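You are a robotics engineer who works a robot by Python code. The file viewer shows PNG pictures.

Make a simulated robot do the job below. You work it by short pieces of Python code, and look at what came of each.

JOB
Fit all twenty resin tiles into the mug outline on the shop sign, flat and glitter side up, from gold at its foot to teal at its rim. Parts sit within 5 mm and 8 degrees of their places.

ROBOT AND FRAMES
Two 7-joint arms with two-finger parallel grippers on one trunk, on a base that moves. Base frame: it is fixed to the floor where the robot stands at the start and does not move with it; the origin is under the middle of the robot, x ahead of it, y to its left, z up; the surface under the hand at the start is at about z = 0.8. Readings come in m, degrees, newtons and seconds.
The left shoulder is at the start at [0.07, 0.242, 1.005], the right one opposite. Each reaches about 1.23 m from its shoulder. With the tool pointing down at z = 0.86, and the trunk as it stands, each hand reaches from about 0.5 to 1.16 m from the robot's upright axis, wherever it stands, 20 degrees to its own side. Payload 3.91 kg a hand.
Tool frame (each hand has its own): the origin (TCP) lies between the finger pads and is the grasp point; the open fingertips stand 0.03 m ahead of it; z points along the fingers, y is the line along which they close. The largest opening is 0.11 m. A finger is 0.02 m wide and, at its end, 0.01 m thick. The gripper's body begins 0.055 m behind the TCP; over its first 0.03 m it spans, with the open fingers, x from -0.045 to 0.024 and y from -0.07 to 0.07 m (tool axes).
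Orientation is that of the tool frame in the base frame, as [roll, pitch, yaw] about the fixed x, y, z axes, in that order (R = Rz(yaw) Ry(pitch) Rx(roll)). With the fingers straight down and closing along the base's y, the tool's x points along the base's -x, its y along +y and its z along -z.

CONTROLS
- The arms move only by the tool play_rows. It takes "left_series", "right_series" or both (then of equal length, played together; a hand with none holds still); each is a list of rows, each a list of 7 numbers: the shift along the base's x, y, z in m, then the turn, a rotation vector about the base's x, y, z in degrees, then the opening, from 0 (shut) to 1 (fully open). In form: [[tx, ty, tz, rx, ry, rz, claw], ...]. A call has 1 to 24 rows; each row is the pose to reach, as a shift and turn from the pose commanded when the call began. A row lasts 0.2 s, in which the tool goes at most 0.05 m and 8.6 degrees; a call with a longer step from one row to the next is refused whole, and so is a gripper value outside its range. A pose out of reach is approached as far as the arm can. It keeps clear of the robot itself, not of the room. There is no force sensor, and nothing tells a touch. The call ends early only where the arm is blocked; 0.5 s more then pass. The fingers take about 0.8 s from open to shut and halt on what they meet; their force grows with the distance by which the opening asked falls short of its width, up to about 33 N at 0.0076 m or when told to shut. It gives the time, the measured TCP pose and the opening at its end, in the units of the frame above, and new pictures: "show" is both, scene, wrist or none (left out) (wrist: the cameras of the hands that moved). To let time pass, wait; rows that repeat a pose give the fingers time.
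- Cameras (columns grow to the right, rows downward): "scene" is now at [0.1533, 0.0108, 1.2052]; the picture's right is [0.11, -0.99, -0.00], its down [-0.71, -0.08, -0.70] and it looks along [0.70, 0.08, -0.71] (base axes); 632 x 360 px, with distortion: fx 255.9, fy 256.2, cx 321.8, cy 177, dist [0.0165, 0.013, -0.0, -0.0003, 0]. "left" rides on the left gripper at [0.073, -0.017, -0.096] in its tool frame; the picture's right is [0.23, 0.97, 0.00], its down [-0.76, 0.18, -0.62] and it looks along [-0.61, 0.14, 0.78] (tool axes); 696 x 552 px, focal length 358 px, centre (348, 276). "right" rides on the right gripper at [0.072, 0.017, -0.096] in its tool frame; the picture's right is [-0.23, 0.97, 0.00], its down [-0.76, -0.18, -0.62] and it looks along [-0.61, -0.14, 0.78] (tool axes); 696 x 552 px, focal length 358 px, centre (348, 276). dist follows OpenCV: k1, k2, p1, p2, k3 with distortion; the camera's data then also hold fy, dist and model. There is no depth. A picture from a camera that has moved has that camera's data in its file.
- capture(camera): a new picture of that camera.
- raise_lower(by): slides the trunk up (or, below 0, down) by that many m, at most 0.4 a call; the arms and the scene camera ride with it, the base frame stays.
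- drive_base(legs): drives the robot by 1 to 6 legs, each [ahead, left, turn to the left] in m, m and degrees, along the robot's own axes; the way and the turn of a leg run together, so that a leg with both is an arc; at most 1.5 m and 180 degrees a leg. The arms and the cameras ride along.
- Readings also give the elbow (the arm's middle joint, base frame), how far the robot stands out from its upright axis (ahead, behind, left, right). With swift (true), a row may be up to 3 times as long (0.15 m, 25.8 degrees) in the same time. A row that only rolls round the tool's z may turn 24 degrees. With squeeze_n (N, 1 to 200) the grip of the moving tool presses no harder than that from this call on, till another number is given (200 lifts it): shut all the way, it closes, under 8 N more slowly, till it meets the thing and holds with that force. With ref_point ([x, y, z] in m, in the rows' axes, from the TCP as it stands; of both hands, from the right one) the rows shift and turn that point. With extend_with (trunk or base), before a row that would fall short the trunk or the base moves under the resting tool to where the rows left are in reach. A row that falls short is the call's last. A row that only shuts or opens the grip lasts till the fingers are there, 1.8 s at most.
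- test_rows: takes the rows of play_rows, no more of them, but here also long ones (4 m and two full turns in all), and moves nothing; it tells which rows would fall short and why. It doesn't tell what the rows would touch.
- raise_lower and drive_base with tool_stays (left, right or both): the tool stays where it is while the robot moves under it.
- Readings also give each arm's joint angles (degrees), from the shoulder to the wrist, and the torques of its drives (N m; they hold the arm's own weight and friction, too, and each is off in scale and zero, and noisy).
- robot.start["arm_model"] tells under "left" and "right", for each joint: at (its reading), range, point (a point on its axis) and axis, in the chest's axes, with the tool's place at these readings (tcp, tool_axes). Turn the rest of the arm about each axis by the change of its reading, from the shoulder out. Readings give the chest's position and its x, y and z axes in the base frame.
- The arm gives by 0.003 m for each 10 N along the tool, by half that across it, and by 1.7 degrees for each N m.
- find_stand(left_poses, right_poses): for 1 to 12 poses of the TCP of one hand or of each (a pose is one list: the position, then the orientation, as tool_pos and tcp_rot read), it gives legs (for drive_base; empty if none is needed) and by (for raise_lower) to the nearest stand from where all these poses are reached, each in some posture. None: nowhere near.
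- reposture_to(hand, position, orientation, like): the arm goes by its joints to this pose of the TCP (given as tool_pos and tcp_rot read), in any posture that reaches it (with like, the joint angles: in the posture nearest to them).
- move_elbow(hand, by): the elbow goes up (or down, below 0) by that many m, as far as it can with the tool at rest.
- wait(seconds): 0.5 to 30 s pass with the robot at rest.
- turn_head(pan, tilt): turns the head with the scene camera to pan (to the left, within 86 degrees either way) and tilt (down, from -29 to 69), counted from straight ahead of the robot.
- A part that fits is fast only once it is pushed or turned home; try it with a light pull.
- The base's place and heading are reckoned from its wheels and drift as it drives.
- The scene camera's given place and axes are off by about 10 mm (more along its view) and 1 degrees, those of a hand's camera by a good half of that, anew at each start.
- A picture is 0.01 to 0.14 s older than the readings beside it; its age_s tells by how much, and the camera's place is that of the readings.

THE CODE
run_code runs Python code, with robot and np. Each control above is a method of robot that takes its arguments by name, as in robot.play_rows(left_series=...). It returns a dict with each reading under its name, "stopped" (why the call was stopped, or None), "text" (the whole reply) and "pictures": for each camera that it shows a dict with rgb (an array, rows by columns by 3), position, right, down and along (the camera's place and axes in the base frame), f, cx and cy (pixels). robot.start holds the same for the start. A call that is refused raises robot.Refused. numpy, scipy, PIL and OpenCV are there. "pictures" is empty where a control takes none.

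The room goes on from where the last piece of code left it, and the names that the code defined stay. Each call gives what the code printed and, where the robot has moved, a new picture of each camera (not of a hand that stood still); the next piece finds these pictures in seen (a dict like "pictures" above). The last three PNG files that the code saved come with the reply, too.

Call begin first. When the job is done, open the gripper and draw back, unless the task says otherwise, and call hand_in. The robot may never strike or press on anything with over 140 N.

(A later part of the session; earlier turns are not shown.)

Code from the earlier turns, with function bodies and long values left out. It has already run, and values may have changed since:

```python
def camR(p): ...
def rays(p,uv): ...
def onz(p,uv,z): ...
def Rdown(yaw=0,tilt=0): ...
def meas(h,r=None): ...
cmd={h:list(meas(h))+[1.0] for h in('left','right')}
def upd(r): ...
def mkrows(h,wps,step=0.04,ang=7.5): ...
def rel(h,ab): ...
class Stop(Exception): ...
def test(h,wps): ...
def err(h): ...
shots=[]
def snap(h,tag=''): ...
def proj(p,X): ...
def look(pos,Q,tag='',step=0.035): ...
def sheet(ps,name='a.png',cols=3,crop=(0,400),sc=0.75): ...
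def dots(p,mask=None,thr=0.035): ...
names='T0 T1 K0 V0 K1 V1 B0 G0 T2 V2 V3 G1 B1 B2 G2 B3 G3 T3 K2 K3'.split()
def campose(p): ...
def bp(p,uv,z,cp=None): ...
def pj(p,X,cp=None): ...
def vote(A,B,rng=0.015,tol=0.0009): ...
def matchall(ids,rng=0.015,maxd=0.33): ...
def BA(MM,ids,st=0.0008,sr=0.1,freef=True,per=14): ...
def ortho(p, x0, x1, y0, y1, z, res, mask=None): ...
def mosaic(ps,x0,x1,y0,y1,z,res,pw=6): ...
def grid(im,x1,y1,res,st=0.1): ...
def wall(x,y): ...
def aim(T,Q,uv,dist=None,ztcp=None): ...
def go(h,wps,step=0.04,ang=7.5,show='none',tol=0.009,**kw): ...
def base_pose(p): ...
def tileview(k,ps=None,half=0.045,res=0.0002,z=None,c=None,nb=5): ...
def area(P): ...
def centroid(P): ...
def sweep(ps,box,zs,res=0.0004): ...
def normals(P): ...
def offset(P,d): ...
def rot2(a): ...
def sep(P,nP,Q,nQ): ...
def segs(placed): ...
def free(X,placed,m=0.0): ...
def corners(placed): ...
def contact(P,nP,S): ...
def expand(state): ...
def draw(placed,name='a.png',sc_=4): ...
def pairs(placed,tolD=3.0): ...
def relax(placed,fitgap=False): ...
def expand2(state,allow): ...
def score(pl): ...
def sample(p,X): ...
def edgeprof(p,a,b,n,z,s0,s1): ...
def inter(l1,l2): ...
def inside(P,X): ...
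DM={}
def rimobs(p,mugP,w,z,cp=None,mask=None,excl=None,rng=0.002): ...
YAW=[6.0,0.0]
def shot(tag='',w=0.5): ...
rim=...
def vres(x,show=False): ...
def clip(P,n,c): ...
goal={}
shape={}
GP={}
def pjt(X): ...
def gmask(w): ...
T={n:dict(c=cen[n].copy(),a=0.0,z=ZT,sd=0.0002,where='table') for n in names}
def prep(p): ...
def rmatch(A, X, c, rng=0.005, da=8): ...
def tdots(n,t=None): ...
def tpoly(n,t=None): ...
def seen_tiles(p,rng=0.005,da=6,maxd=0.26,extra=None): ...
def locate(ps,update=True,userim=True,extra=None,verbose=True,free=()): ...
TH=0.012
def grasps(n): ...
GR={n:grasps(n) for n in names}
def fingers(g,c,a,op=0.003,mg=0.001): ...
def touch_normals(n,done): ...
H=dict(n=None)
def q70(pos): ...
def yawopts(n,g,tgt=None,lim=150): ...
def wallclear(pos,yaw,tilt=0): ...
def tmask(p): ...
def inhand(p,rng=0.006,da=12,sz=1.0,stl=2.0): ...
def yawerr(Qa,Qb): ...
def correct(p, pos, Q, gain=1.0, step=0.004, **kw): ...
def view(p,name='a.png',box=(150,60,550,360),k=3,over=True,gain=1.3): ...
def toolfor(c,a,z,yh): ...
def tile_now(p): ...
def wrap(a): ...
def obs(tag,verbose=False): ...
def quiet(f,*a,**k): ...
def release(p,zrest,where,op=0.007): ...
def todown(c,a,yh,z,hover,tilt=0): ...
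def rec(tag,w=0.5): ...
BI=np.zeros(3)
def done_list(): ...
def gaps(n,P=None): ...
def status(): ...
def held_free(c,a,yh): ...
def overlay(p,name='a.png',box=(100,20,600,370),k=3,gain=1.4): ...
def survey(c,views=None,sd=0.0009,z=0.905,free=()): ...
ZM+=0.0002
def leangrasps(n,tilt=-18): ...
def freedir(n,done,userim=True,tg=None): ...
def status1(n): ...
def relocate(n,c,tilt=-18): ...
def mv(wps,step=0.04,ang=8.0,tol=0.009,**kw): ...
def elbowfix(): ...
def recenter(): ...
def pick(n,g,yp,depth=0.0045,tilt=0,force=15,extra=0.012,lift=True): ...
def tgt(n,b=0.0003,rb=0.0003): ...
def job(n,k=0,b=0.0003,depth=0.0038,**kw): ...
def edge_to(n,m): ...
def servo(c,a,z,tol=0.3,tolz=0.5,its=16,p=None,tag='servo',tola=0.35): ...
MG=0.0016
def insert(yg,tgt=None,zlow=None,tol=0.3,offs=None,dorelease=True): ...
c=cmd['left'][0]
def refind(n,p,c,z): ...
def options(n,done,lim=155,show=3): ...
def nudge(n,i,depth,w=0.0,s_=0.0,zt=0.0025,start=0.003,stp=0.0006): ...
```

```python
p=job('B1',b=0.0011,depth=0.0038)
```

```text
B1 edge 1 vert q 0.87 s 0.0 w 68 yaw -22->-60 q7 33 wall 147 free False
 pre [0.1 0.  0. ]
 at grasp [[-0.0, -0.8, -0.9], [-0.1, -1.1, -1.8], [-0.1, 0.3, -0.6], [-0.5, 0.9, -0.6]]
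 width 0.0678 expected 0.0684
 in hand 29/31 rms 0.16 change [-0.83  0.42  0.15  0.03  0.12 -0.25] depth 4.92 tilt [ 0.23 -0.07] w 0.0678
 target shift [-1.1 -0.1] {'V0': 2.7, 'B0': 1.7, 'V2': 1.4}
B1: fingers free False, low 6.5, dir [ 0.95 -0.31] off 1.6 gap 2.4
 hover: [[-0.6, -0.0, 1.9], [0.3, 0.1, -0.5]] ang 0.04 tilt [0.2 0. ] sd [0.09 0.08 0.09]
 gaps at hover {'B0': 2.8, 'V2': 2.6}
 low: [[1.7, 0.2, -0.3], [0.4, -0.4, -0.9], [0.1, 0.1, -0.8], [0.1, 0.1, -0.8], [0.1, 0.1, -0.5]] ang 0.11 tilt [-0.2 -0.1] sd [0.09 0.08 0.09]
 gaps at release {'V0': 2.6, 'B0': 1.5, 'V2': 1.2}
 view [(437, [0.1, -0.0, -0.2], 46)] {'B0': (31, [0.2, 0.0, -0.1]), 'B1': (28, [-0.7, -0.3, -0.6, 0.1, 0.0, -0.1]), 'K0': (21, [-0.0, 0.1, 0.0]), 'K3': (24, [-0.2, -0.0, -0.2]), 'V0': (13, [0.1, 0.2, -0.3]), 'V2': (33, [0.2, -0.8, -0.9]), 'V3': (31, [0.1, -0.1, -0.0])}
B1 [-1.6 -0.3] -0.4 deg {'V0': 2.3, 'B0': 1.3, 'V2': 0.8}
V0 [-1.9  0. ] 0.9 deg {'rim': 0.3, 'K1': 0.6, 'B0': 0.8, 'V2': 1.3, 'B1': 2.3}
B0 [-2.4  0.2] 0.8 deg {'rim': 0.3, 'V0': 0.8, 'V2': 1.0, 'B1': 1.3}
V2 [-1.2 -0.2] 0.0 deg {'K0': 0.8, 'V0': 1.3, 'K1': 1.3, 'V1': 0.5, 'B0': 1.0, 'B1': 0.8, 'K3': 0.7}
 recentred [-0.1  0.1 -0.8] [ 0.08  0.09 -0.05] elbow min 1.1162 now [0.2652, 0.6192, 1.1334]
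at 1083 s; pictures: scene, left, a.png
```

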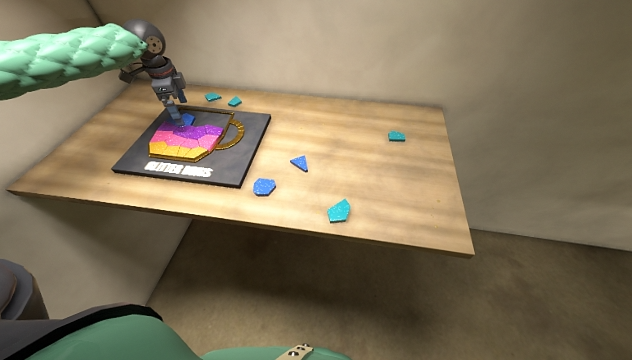

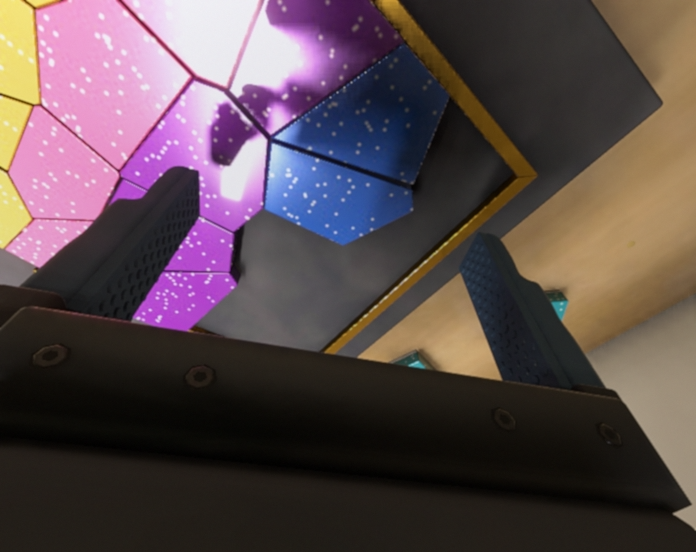

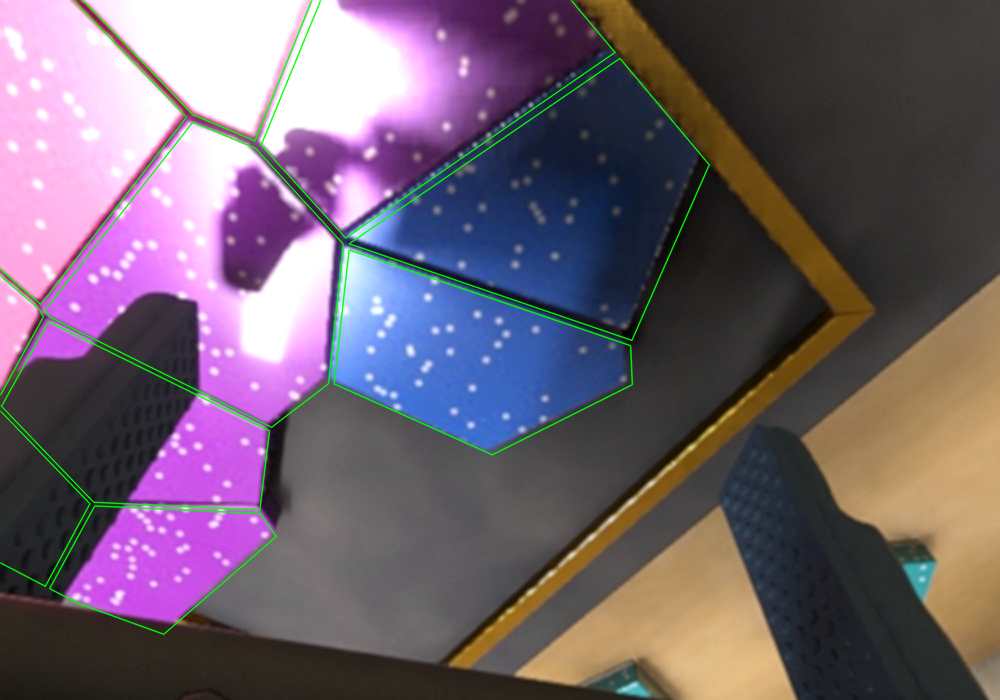

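```python
p=job('B3',b=0.0010,depth=0.0038)
```

```text
B3 edge 2 vert q 1.00 s 0.0 w 60 yaw -161->-63 q7 92 wall 348 free False
 pre [ 0.1  0.1 -0. ]
 at grasp [[0.4, 0.0, -0.1]]
 width 0.0595 expected 0.0599
 in hand 34/37 rms 0.09 change [-0.15 -0.5  -0.13  0.39  0.05  0.02] depth 3.99 tilt [-0.06  0.29] w 0.0595
 target shift [-0.7  0.2] {'V1': 1.1, 'V2': 1.8, 'V3': 0.6, 'B1': 0.9}
B3: fingers free False, low 5.5, dir [ 0.99 -0.1 ] off 4.0 gap 2.1
 hover: [[1.3, -1.5, 3.4], [-0.1, -0.4, -0.0]] ang -0.04 tilt [-0.2  0.2] sd [0.09 0.1  0.1 ]
 gaps at hover {'V3': 1.8, 'B1': 2.7}
 low: [[3.5, 0.7, 0.8], [-0.3, 0.2, 0.3], [-0.4, -0.1, -0.3], [-0.4, -0.1, -0.3]] ang -0.01 tilt [ 0.  -0.4] sd [0.09 0.09 0.09]
 gaps at release {'V1': 0.8, 'V2': 1.4, 'V3': 0.3, 'B1': 0.9}
 view [(448, [0.3, -0.6, -0.4], 46)] {'B0': (8, [0.1, 0.0, -0.1]), 'B1': (29, [-0.0, 0.3, 0.4]), 'B3': (36, [-0.2, 0.8, 0.1, -0.0, -0.0, -0.2]), 'G1': (11, [0.1, -0.0, 0.1]), 'K0': (16, [0.0, 0.0, 0.0]), 'K2': (22, [0.1, -0.0, 0.0]), 'V1': (16, [0.0, 0.0, 0.1]), 'V2': (22, [0.0, 0.1, 0.2]), 'V3': (32, [0.0, 0.1, 0.0])}
B3 [-1.3  0.9] 0.1 deg {'V1': 0.9, 'V2': 1.0, 'V3': 0.9, 'B1': 0.4}
V1 [-0.8  0.6] 0.3 deg {'K0': 0.9, 'V2': 0.7, 'V3': 0.4, 'B3': 0.9, 'K2': 0.4, 'K3': 2.9}
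V2 [-1.2 -0.1] 0.2 deg {'K0': 0.8, 'V0': 1.2, 'K1': 1.3, 'V1': 0.7, 'B0': 1.0, 'B1': 0.8, 'B3': 1.0, 'K3': 0.8}
V3 [-0.6  1. ] 1.3 deg {'rim': 1.4, 'V1': 0.4, 'B3': 0.9, 'K2': 0.5}
B1 [-1.8 -0. ] -0.0 deg {'V0': 2.2, 'B0': 1.4, 'V2': 0.8, 'B3': 0.4}
 recentred [ 0.1 -0.1  0.4] [-0.05 -0.11  0.08] elbow min 1.0685 now [0.2847, 0.6116, 1.1256]
at 1110 s; pictures: scene, left, a.png
```

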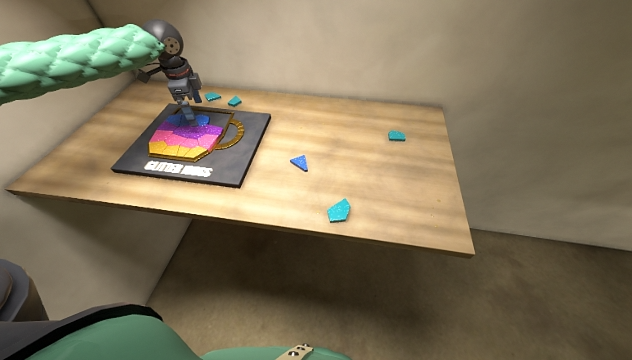

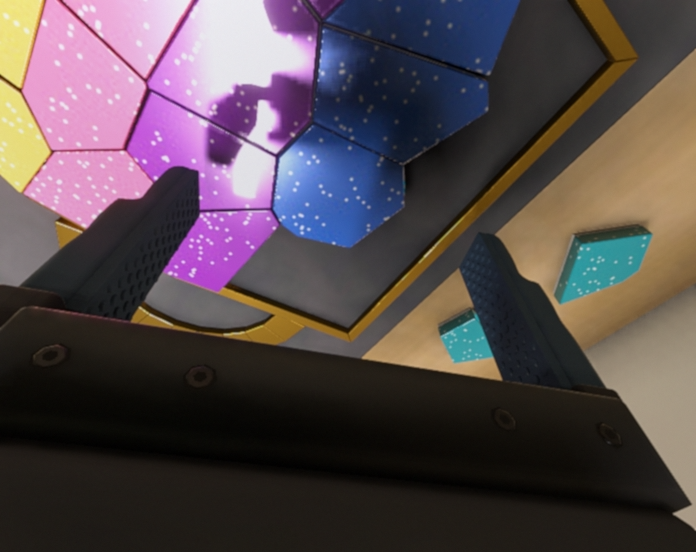

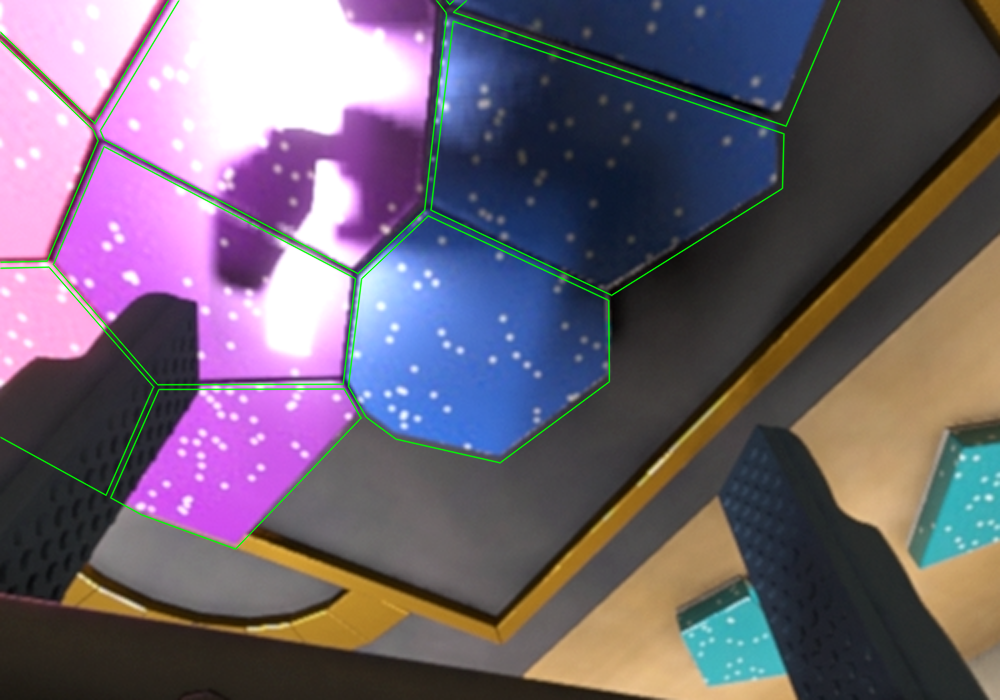

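```python
p=job('B2',b=0.0008,depth=0.0037)
```

```text
B2 edge 0 vert q 0.87 s -4.0 w 56 yaw -49->-168 q7 131 wall 261 free False
 pre [ 0.1  0.  -0. ]
 at grasp [[-0.7, -0.0, 1.0], [0.0, 0.2, 0.8], [0.4, 0.2, 0.6], [0.6, -0.5, 0.4]]
 width 0.056 expected 0.0564
 in hand 18/21 rms 0.27 change [ 0.44  0.05  0.24 -0.1  -0.39  0.08] depth 3.83 tilt [-0.01 -0.16] w 0.056
 target shift [-0.8 -0.1] {'rim': 0.9, 'V3': 0.6, 'B3': 2.3}
B2: fingers free False, low 5.4, dir [0.74 0.67] off 1.2 gap 1.4
 hover: [[-0.3, 2.5, 3.7], [0.1, 0.3, 1.4], [0.2, -0.0, 0.2]] ang 0.14 tilt [-0.   0.2] sd [0.12 0.1  0.13]
 gaps at hover {'rim': 1.4, 'V3': 1.8, 'B3': 1.4}
 low: [[1.6, 0.9, 0.4], [0.6, 0.2, -0.1], [0.6, -0.2, 0.5], [0.3, -0.1, -0.4]] ang 0.20 tilt [-0.1 -0. ] sd [0.13 0.1  0.13]
 gaps at release {'rim': 0.7, 'V3': 1.0, 'B3': 2.4}
 view [(463, [-0.3, -0.4, -0.2], 1)] {'B0': (10, [0.0, -0.0, 0.1]), 'B1': (29, [0.0, -0.0, -0.0]), 'B2': (19, [0.3, 1.0, -2.1, -0.4, -0.5, 0.4]), 'B3': (30, [0.0, -0.0, -0.0]), 'K0': (19, [-0.0, 0.2, -0.0]), 'K2': (39, [-0.0, 0.0, -0.0]), 'K3': (9, [-0.0, 0.0, -0.0]), 'V0': (11, [0.0, -0.0, 0.0]), 'V1': (28, [-0.0, -0.0, -0.1]), 'V2': (9, [0.0, 0.0, 0.0]), 'V3': (39, [-0.0, -0.0, -0.0])}
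B2 [-0.1  0.9] -1.7 deg {'rim': 1.0, 'V3': 0.6, 'B3': 0.8}
V3 [-0.7  1.1] 1.2 deg {'rim': 1.5, 'V1': 0.4, 'B2': 0.6, 'B3': 0.9, 'K2': 0.6}
B3 [-1.2  0.9] 0.2 deg {'V1': 1.0, 'V2': 1.1, 'V3': 0.9, 'B1': 0.3, 'B2': 0.8}
 recentred [0.2 0.5 1. ] [-0.09  0.06 -0.14] elbow min 1.0581 now [0.3134, 0.6082, 1.1625]
at 1145 s; pictures: scene, left, a.png
```

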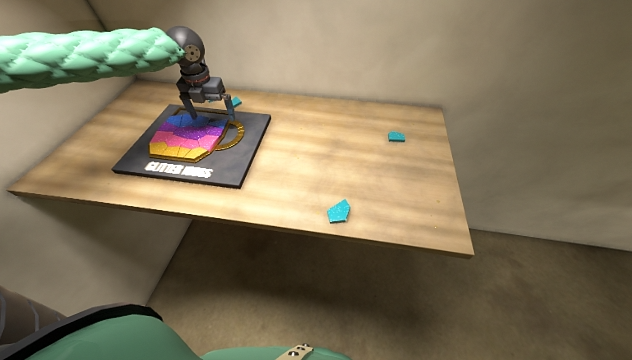

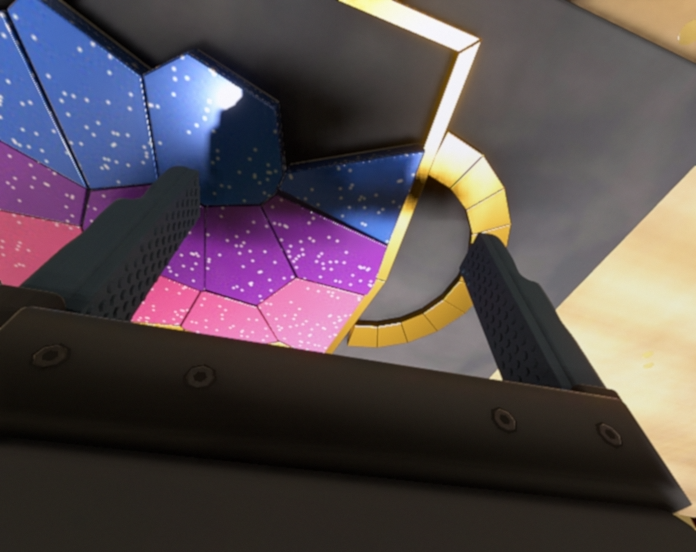

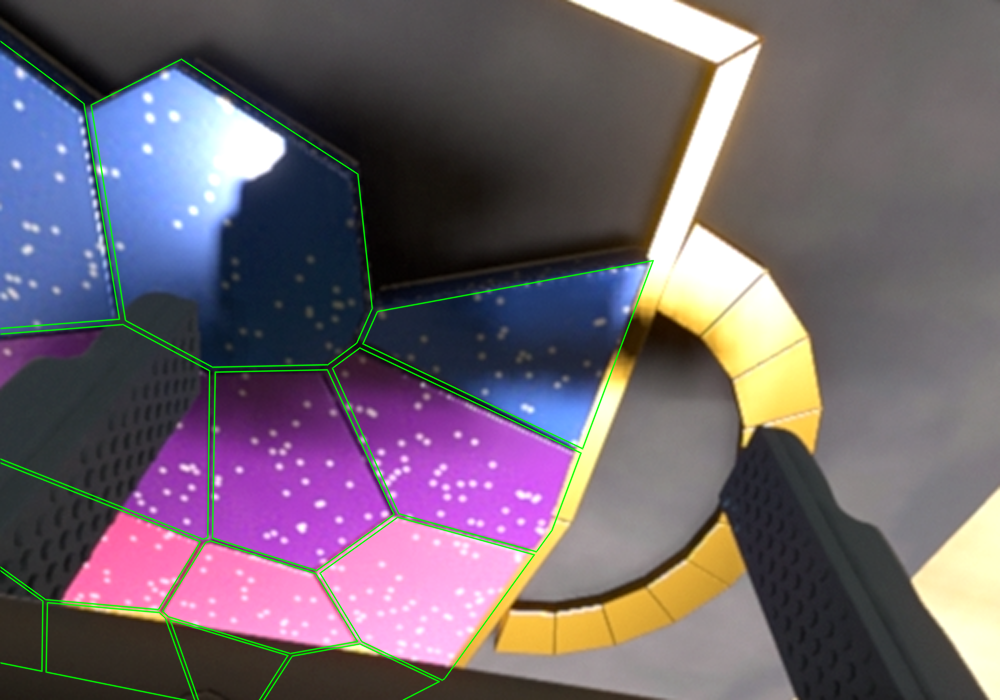

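```python
p=nudge('B2',edge_to('B2','T3'),0.0008,w=0.010)
ps,U=survey((0.77,0.44),sd=0.0006,free=done_list(),z=0.92,views=[100,10,-80,-165]); recenter()
for n in('T0','T2','T1','T3'): print(n,gaps(n,GP[n]))
```

```text
nudge B2: yaw 36 clear tiles 2.4 rim 13.6
  cmd 2.3 face 2.6 edge [-0.6  1.1]
  cmd 1.7 face 1.3 edge [-0.5  1.1]
  cmd 1.1 face 1.0 edge [-0.6  1. ]
  cmd 0.5 face 0.7 edge [-0.9  0.7]
  cmd -0.1 face -0.5 edge [-1.4 -0.8]
B2 [-1.2 -0.2] -0.7 deg {'rim': 0.6, 'V3': -0.0, 'B3': 2.0}
V3 [-0.8  1. ] 1.5 deg {'rim': 1.3, 'V1': 0.3, 'B2': -0.0, 'B3': 0.8, 'K2': 0.4}
B3 [-1.4  0.7] 0.1 deg {'V1': 0.9, 'V2': 1.1, 'V3': 0.8, 'B1': 0.4, 'B2': 2.0}
 view [(472, [0.1, 0.7, -0.8], 41), (473, [0.1, 0.6, 0.1], 36), (474, [-0.3, 0.3, -0.2], 40), (475, [0.1, -0.6, -0.3], 38)] {'B0': (92, [0.1, 0.0, 0.1, 0.0, 0.0, -0.1]), 'B1': (108, [0.1, 0.1, 0.0, 0.1, -0.0, 0.1]), 'B2': (51, [0.1, 0.1, -0.0, 0.2, 0.2, 0.2]), 'B3': (123, [0.1, 0.1, 0.0, 0.1, -0.0, -0.1]), 'G1': (27, [-0.1, 0.0, -0.1, -0.1, -0.1, -0.0]), 'G3': (26, [0.1, -0.1, 0.0, 0.1, -0.6, 0.1]), 'K0': (41, [0.1, -0.2, -0.0, 0.1, 0.2, 0.0]), 'K1': (12, [0.1, 0.0, 0.3, -0.1, -0.4, -0.2]), 'K2': (39, [-0.1, -0.1, 0.1, -0.1, 0.0, -0.1]), 'K3': (43, [0.3, -0.1, 0.2, 0.1, 0.3, 0.0]), 'V0': (69, [0.1, 0.0, 0.0, -0.0, -0.0, 0.0]), 'V1': (78, [0.1, 0.1, -0.1, 0.1, 0.1, 0.3]), 'V2': (156, [0.1, 0.0, 0.0, 0.0, -0.0, -0.0]), 'V3': (109, [0.1, -0.0, -0.1, 0.1, 0.1, 0.0])}
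G1 [-0.3 -0.2] 0.1 deg {'rim': 0.5, 'K0': 1.1, 'G3': 1.7, 'K2': 1.0}
G3 [0.  0.2] 0.2 deg {'rim': 0.9, 'K0': 0.6, 'G0': 1.1, 'G1': 1.7, 'K3': 3.9}
G0 [-0.   0.1] 0.4 deg {'rim': 0.6, 'K0': 1.1, 'G2': 0.8, 'G3': 1.1, 'K3': 0.6}
G2 [-0.4 -0.4] 0.4 deg {'rim': 0.3, 'K1': 0.5, 'G0': 0.8, 'K3': 0.8}
K1 [-1.  -0.3] 1.0 deg {'rim': 0.4, 'V0': 0.3, 'V2': 1.3, 'G2': 0.5, 'K3': 0.9}
K3 [-0.7 -0.1] 0.4 deg {'K0': 1.0, 'K1': 0.9, 'V1': 2.8, 'G0': 0.6, 'V2': 0.6, 'G2': 0.8, 'G3': 3.9}
K0 [-0.5 -0. ] -0.3 deg {'V1': 0.9, 'G0': 1.1, 'V2': 0.6, 'G1': 1.1, 'G3': 0.6, 'K2': 0.4, 'K3': 1.0}
K2 [-0.3  1.2] 0.2 deg {'rim': 1.7, 'K0': 0.4, 'V1': 0.5, 'V3': 0.6, 'G1': 1.0}
V0 [-2.  -0.1] 0.9 deg {'rim': 0.4, 'K1': 0.3, 'B0': 0.8, 'V2': 1.3, 'B1': 2.2}
V2 [-1.3 -0.2] 0.2 deg {'K0': 0.6, 'V0': 1.3, 'K1': 1.3, 'V1': 0.6, 'B0': 0.9, 'B1': 0.8, 'B3': 1.1, 'K3': 0.6}
V1 [-0.8  0.6] 0.2 deg {'K0': 0.9, 'V2': 0.6, 'V3': 0.3, 'B3': 0.9, 'K2': 0.5, 'K3': 2.8}
V3 [-0.7  1. ] 1.3 deg {'rim': 1.4, 'V1': 0.3, 'B2': 0.0, 'B3': 0.9, 'K2': 0.6}
B0 [-2.5  0.1] 0.8 deg {'rim': 0.5, 'V0': 0.8, 'V2': 0.9, 'B1': 1.2}
B1 [-1.8 -0.2] -0.0 deg {'V0': 2.2, 'B0': 1.2, 'V2': 0.8, 'B3': 0.4}
B3 [-1.3  0.8] 0.1 deg {'V1': 0.9, 'V2': 1.1, 'V3': 0.9, 'B1': 0.4, 'B2': 2.0}
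B2 [-1.1 -0.1] -0.7 deg {'rim': 0.6, 'V3': 0.0, 'B3': 2.0}
 recentred [ 0.2 -0.4 -0.8] [ 0.03  0.16 -0.03] elbow min 1.1389 now [0.2944, 0.6127, 1.1394]
T0 {'rim': 0.8, 'B0': 3.1, 'B1': 2.5}
T2 {'rim': 0.8, 'B1': 2.9, 'B3': 1.6}
T1 {'rim': 0.8, 'B3': 2.6}
T3 {'rim': 0.8, 'B2': 1.9, 'B3': 2.5}
at 1179 s; pictures: scene, left
```

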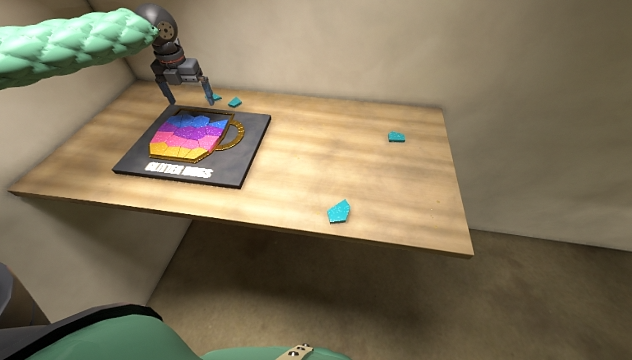

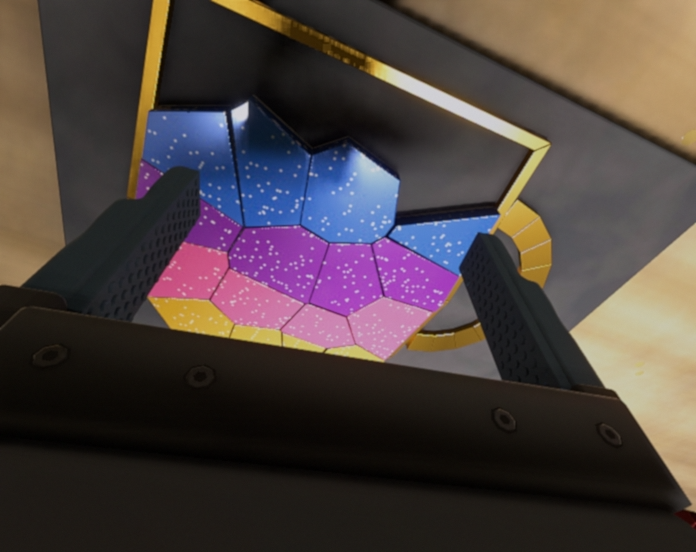

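```python
mv([dict(p=(0.76,0.44,0.92),yaw=10)])
p=relocate('T0',(0.745,-0.05)); options('T0',done_list()); recenter()
```

```text
lean grasp (np.float64(10.0), np.float64(0.4), np.float64(0.0), 49)
turn by (np.float64(0.94), np.int64(15))
 pre [ 0.1 -0.2  0.1]
 at grasp [[-0.2, -0.3, 0.3]]
 width 0.0635 expected 0.0644
 in hand 23/24 rms 0.18 change [ 0.11 -0.22  0.3  -0.12  0.54 -0.12] depth 6.54 tilt [-18.28   0.  ] w 0.0635
 in hand 22/24 rms 0.17 change [ 0.02  0.01 -0.04  0.04 -0.15 -0.07] depth 6.54 tilt [-18.2    0.05] w 0.0635
 view [(480, [0.0, 0.0, 0.0], 0)] {}
 servo: [[-1.3, -0.1, 4.0], [0.9, 0.2, 0.5]] ang -0.29 tilt [ 0.1 -0.2] sd [0.5 0.5 0.5]
 view [(482, [0.0, -0.0, 0.0], 0)] {'T0': (23, [-0.2, 0.1, 0.1, -0.3, -0.1, 0.1])}
  T0 edge 1 vert q 0.94 s 2.0 w 41 yaw -209->1 q7 135 wall 191 free False
  T0 edge 4 slant q 0.57 s 4.0 w 41 yaw -204->6 q7 130 wall 195 free True
  T0 edge 4 slant q 0.57 s 4.0 w 41 yaw -24->-174 q7 151 wall 225 free True
 recentred [-0.2 -0.2 -0.2] [-0.02 -0.1   0.26] elbow min 1.0867 now [0.5678, 0.4185, 1.106]
at 1211 s; pictures: scene, left, b.png
```

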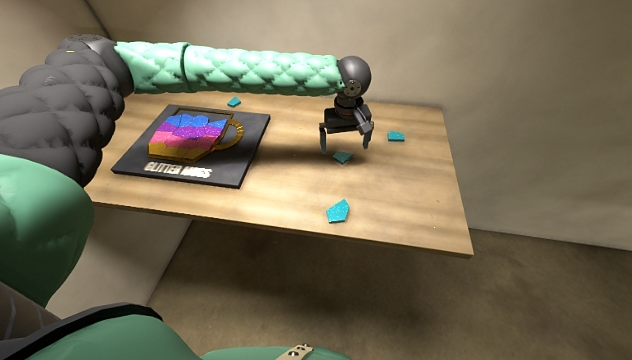

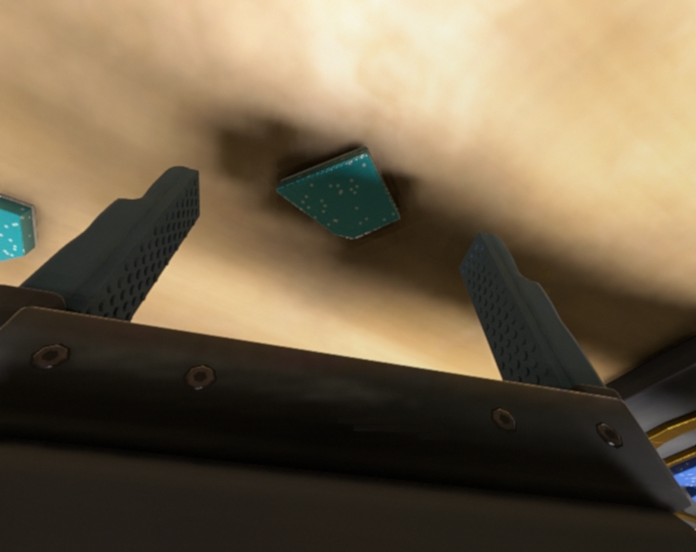

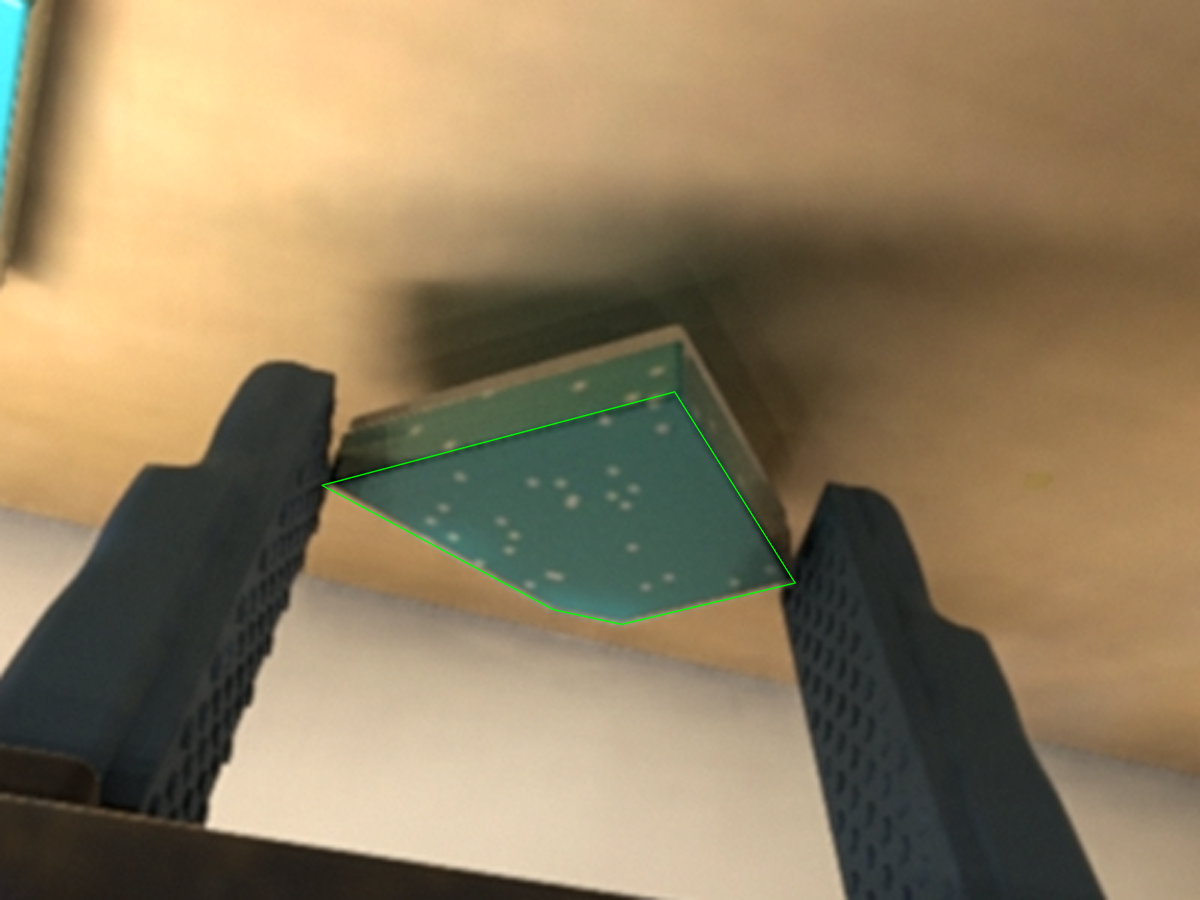

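```python
o=[o for o in options('T0',done_list(),show=0) if o[6] and abs(o[3])<30][0]
pick('T0',o[1],o[2],depth=0.0042); p=insert(o[3],tgt('T0',0.0005,0.0)); overlay(p,gain=1.15,k=2); recenter()
```

```text
pre [-0.  -0.5  0. ]
 at grasp [[0.8, 0.7, 0.5]]
 width 0.0402 expected 0.0407
 in hand 23/24 rms 0.20 change [-0.22  0.58  0.6  -0.15 -0.35  0.45] depth 4.65 tilt [-0.53  0.18] w 0.0402
 target shift [-0.5 -0.1] {'rim': 0.9, 'B0': 2.7, 'B1': 2.2}
T0: fingers free True, low 0.8, dir [-0.1  -0.99] off 0.8 gap 1.5
 hover: [[0.9, 0.7, 2.1], [-0.0, 0.3, 0.7]] ang -0.12 tilt [-0.1  0.4] sd [0.13 0.11 0.14]
 gaps at hover {'rim': 1.3, 'B0': 2.4, 'B1': 1.6}
 low: [[-1.2, -1.2, 0.5], [0.0, -0.4, -0.0], [-0.4, 0.5, 0.0], [-0.5, 0.5, 0.0], [-0.3, -0.3, 0.0]] ang -0.02 tilt [-0.3 -0.1] sd [0.12 0.1  0.13]
 gaps at release {'rim': 1.2, 'B0': 2.5, 'B1': 1.9}
 view [(494, [0.7, 0.6, -0.6], 34)] {'B0': (27, [0.1, -0.0, -0.0]), 'B1': (20, [-0.0, -0.0, 0.0]), 'B3': (13, [-0.1, -0.0, -0.4]), 'T0': (23, [0.3, 0.0, -0.2, 0.2, -0.0, -0.6])}
T0 [-0.3 -0.3] -0.1 deg {'rim': 1.1, 'B0': 2.8, 'B1': 2.2}
B0 [-2.6  0.3] 0.7 deg {'rim': 0.3, 'T0': 2.8, 'V0': 0.6, 'V2': 1.0, 'B1': 1.4}
B1 [-2.  -0.1] -0.1 deg {'T0': 2.2, 'V0': 2.1, 'B0': 1.4, 'V2': 0.6, 'B3': 0.5}
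 recentred [0.2 0.3 0. ] [ 0.1  -0.12 -0.05] elbow min 1.132 now [0.2929, 0.6138, 1.1463]
at 1249 s; pictures: scene, left, a.png
```

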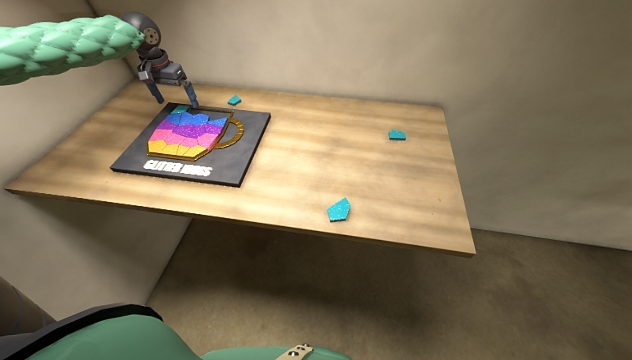

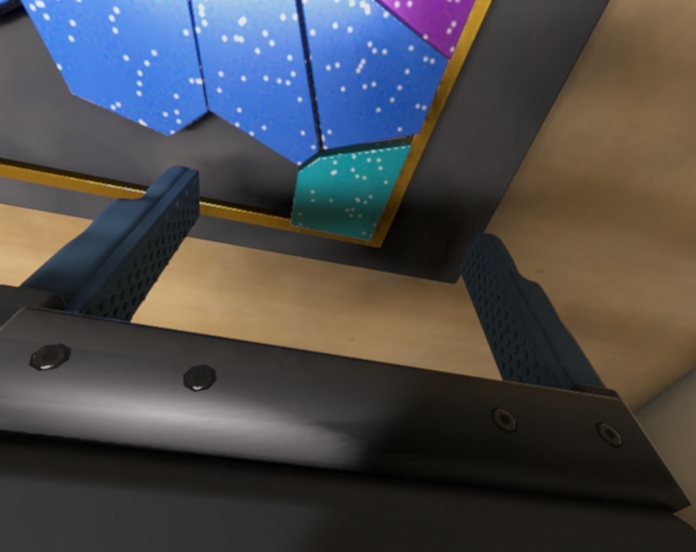

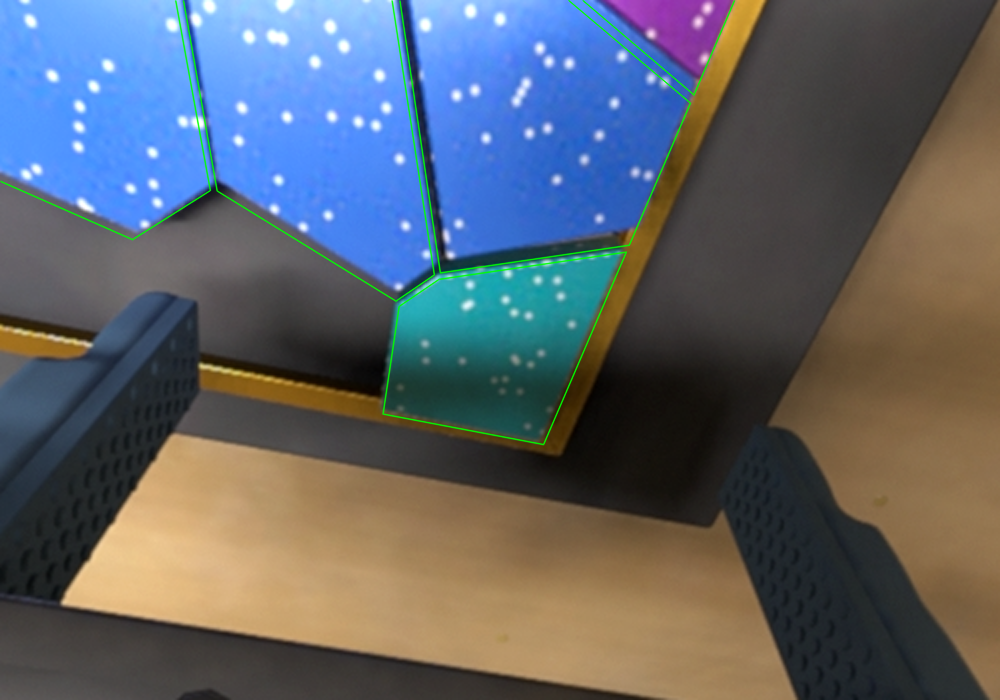

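```python
def job2(n,b,rb,k=0,depth=0.0036,tg=None):
    o=options(n,done_list(),show=1)[k]; assert o[5]>0.012
    pick(n,o[1],o[2],depth=depth); dep=0.03-H['t'][2]; c,a=tg or tgt(n,b,rb)
    p=insert(o[3],(c,a),zlow=ZM+max(0.0068,dep+MG),dorelease=False,tol=0.4)
    p=servo(c,a,ZM+dep+0.0014,p=p,tag='last',tolz=0.4); X,an,_=tile_now(p); print(' gaps at release',gaps(n,shape[n]@rot2(an).T+X[:2]),'height',(X[2]-ZM)*1000)
    p=release(p,ZM,'mug'); status1(n); overlay(p,gain=1.15,k=2); recenter(); return p
p=job2('T2',0.0006,0.0005)
```

```text
T2 edge 0 vert q 0.79 s -7.0 w 41 yaw -79->96 q7 123 wall 103 free False
 pre [-0.  0. -0.]
 at grasp [[-0.3, -0.9, -0.2]]
 width 0.0401 expected 0.0409
 in hand 27/30 rms 0.14 change [-0.02 -0.41 -1.18 -0.22 -0.03 -0.13] depth 2.80 tilt [ 0.45 -0.2 ] w 0.0401
 target shift [-0.6 -0.1] {'rim': 1.4, 'T0': 0.9, 'B1': 2.6, 'B3': 1.2}
T2: fingers free False, low 6.8, dir [ 0.91 -0.41] off 3.6 gap 2.4
 hover: [[0.8, -0.4, 2.2], [-0.2, -1.0, -0.0], [-0.2, -0.9, 0.1], [0.6, 0.1, 0.5]] ang -0.34 tilt [0.2 0.2] sd [0.09 0.13 0.13]
 gaps at hover {'rim': -2.4, 'T0': 2.7, 'B3': 2.7}
 low: [[3.6, -0.8, 1.6], [-0.4, 0.7, 0.1], [-0.3, 0.7, 0.1], [-0.1, -0.5, -0.5]] ang 0.00 tilt [ 0.1 -0.1] sd [0.08 0.12 0.12]
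 gaps at release {'rim': 1.5, 'T0': 1.7, 'B1': 2.4, 'B3': 0.7}
 last: [[-0.1, -0.5, 2.1], [0.3, -0.0, 1.2], [0.2, -0.0, 0.5], [0.2, -0.2, -0.1]] ang 0.00 tilt [ 0.1 -0.1] sd [0.08 0.12 0.13]
 gaps at release {'rim': 1.2, 'T0': 1.4, 'B1': 2.6, 'B3': 1.1} height 4.130063009159635
 view [(510, [0.2, -0.2, -0.9], 24)] {'B0': (28, [0.2, -0.2, 0.0]), 'B1': (26, [-0.7, 0.2, 0.1]), 'B3': (30, [-0.2, 0.1, -0.0]), 'G0': (11, [-0.0, -0.0, -0.0]), 'K0': (9, [0.0, -0.1, -0.0]), 'K3': (31, [-0.0, 0.1, -0.0]), 'T0': (24, [-0.1, -0.0, 0.0]), 'T2': (27, [0.3, 1.1, -0.3, -0.7, -0.2, 0.3]), 'V0': (19, [0.0, -0.1, -0.1]), 'V1': (27, [0.0, 0.0, 0.1]), 'V2': (40, [-0.1, 0.0, -0.1])}
T2 [-0.   0.6] -0.3 deg {'rim': 0.7, 'T0': 0.6, 'B1': 3.3, 'B3': 1.9}
T0 [-0.3  0. ] 0.7 deg {'rim': 0.6, 'B0': 2.9, 'T2': 0.6, 'B1': 2.7}
B1 [-2.4 -0.2] 0.1 deg {'T0': 2.7, 'V0': 1.9, 'B0': 1.0, 'T2': 3.3, 'V2': 0.3, 'B3': 0.7}
B3 [-1.2  0.7] 0.1 deg {'V1': 0.9, 'T2': 1.9, 'V2': 1.1, 'V3': 0.8, 'B1': 0.7, 'B2': 1.9}
 recentred [ 0.1 -0.4  0.4] [-0.09  0.05 -0.16] elbow min 1.0785 now [0.307, 0.6092, 1.1371]
at 1286 s; pictures: scene, left, a.png
```

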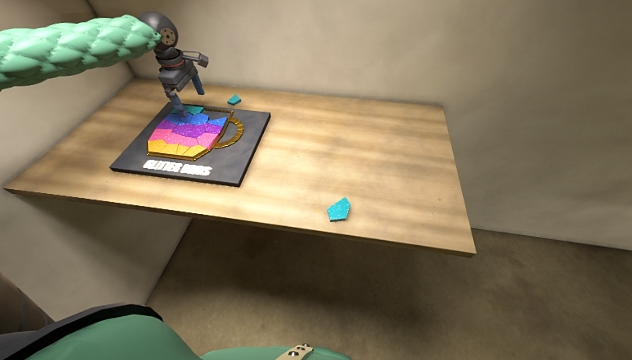

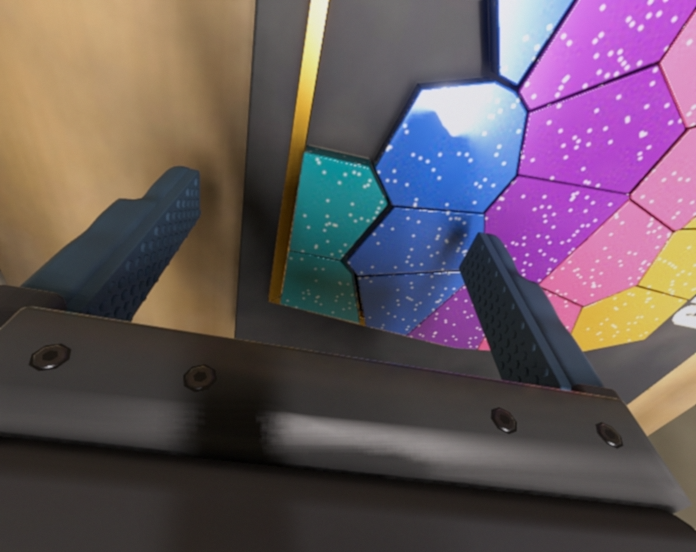

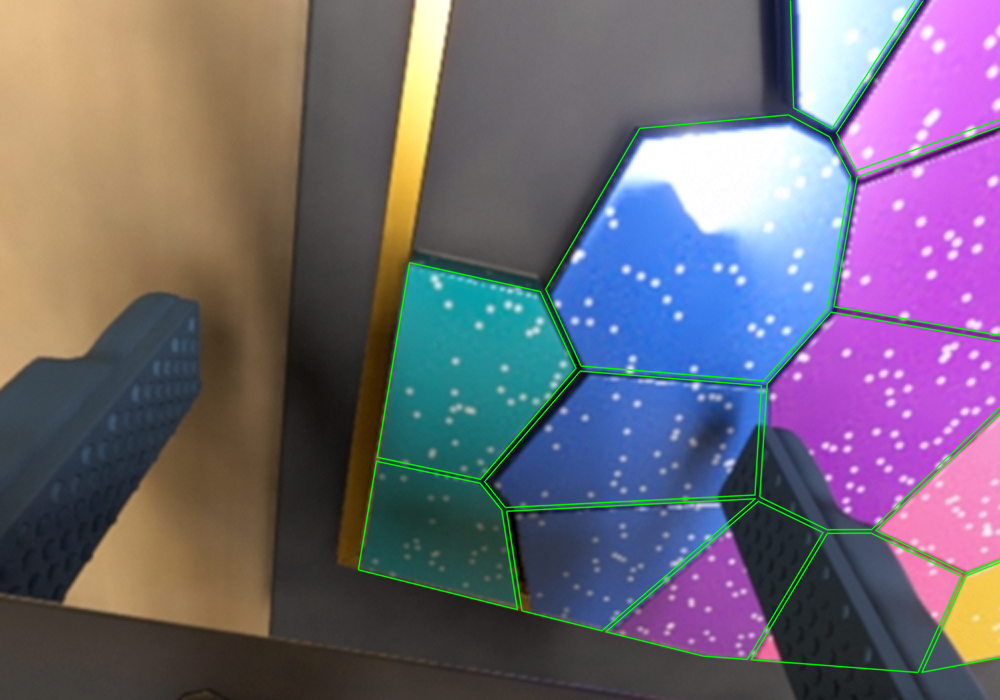

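```python
MG=0.002
def job2(n,b,rb,k=0,depth=0.0036,tg=None):
    o=options(n,done_list(),show=1)[k]; assert o[5]>0.012
    pick(n,o[1],o[2],depth=depth); dep=0.03-H['t'][2]; c,a=tg or tgt(n,b,rb)
    p=insert(o[3],(c,a),zlow=ZM+max(0.0068,dep+MG),dorelease=False,tol=0.4)
    p=servo(c,a,ZM+dep+0.0019,p=p,tag='last',tolz=0.4); X,an,_=tile_now(p); print(' gaps at release',gaps(n,shape[n]@rot2(an).T+X[:2]),'height',(X[2]-ZM)*1000)
    p=release(p,ZM,'mug'); status1(n); overlay(p,gain=1.15,k=2); recenter(); return p
p=job2('T3',0.0005,0.0005)
```

```text
T3 edge 4 vert q 1.00 s 0.0 w 49 yaw -218->-54 q7 124 wall 394 free False
 pre [ 0.1 -0.   0. ]
 at grasp [[0.2, 1.1, 0.1]]
 width 0.0488 expected 0.0494
 in hand 34/40 rms 0.08 change [ 0.35  0.67  0.22  0.42 -0.01 -0.16] depth 3.91 tilt [0.17 0.12] w 0.0488
 target shift [-0.6  0.1] {'rim': 1.1, 'B2': 1.5, 'B3': 2.1}
T3: fingers free False, low 6.8, dir [1. 0.] off 1.2 gap 2.4
 hover: [[-0.2, -0.2, 3.3], [0.0, -1.2, 0.0], [-0.2, -0.4, -0.3]] ang -0.10 tilt [0.1 0.2] sd [0.11 0.14 0.15]
 gaps at hover {'rim': 0.4, 'B2': 2.0, 'B3': 3.0}
 low: [[1.3, -0.1, 0.9], [-0.2, 1.1, 0.2], [-0.3, 0.7, -0.2], [0.6, 0.5, -0.8], [-0.3, -0.0, -0.3]] ang -0.18 tilt [0.2 0.1] sd [0.12 0.13 0.16]
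 gaps at release {'rim': 1.1, 'B2': 1.5, 'B3': 2.1}
 last: [[-0.3, -0.0, 0.7], [0.5, -0.2, 0.2], [0.7, -0.5, -0.4], [-0.4, -1.1, 0.3], [-0.7, -0.5, -0.2], [-0.0, 0.1, -0.9], [-0.3, 0.7, -0.3], [-0.4, 0.2, 0.1]] ang 0.31 tilt [-0.1 -0.1] sd [0.13 0.13 0.17]
 gaps at release {'rim': 1.3, 'B2': 1.3, 'B3': 2.1} height 5.855246871153019
 view [(530, [-0.0, 0.2, -0.2], 31)] {'B2': (17, [0.1, 0.1, 0.2]), 'B3': (21, [0.1, 0.0, -0.0]), 'K2': (8, [-0.4, -0.5, 2.1]), 'T1': (9, [-0.1, 0.1, -0.3]), 'T2': (22, [0.1, 0.0, 0.0]), 'T3': (35, [0.8, -0.3, -0.3, 0.2, -0.2, -0.0]), 'V3': (16, [-0.1, 0.1, 0.0])}
T3 [-0.1  0. ] 0.0 deg {'rim': 0.9, 'B2': 1.9, 'B3': 2.6}
B2 [-1.3 -0.1] -0.7 deg {'rim': 0.7, 'V3': 0.1, 'B3': 2.1, 'T3': 1.9}
B3 [-1.4  0.9] 0.1 deg {'V1': 0.8, 'T2': 2.0, 'V2': 0.9, 'V3': 1.0, 'B1': 0.5, 'B2': 2.1, 'T3': 2.6}
 recentred [-0.1  0.1  0.1] [ 0.1  -0.09  0.15] elbow min 1.0759 now [0.3416, 0.5937, 1.1372]
at 1331 s; pictures: scene, left, a.png
```

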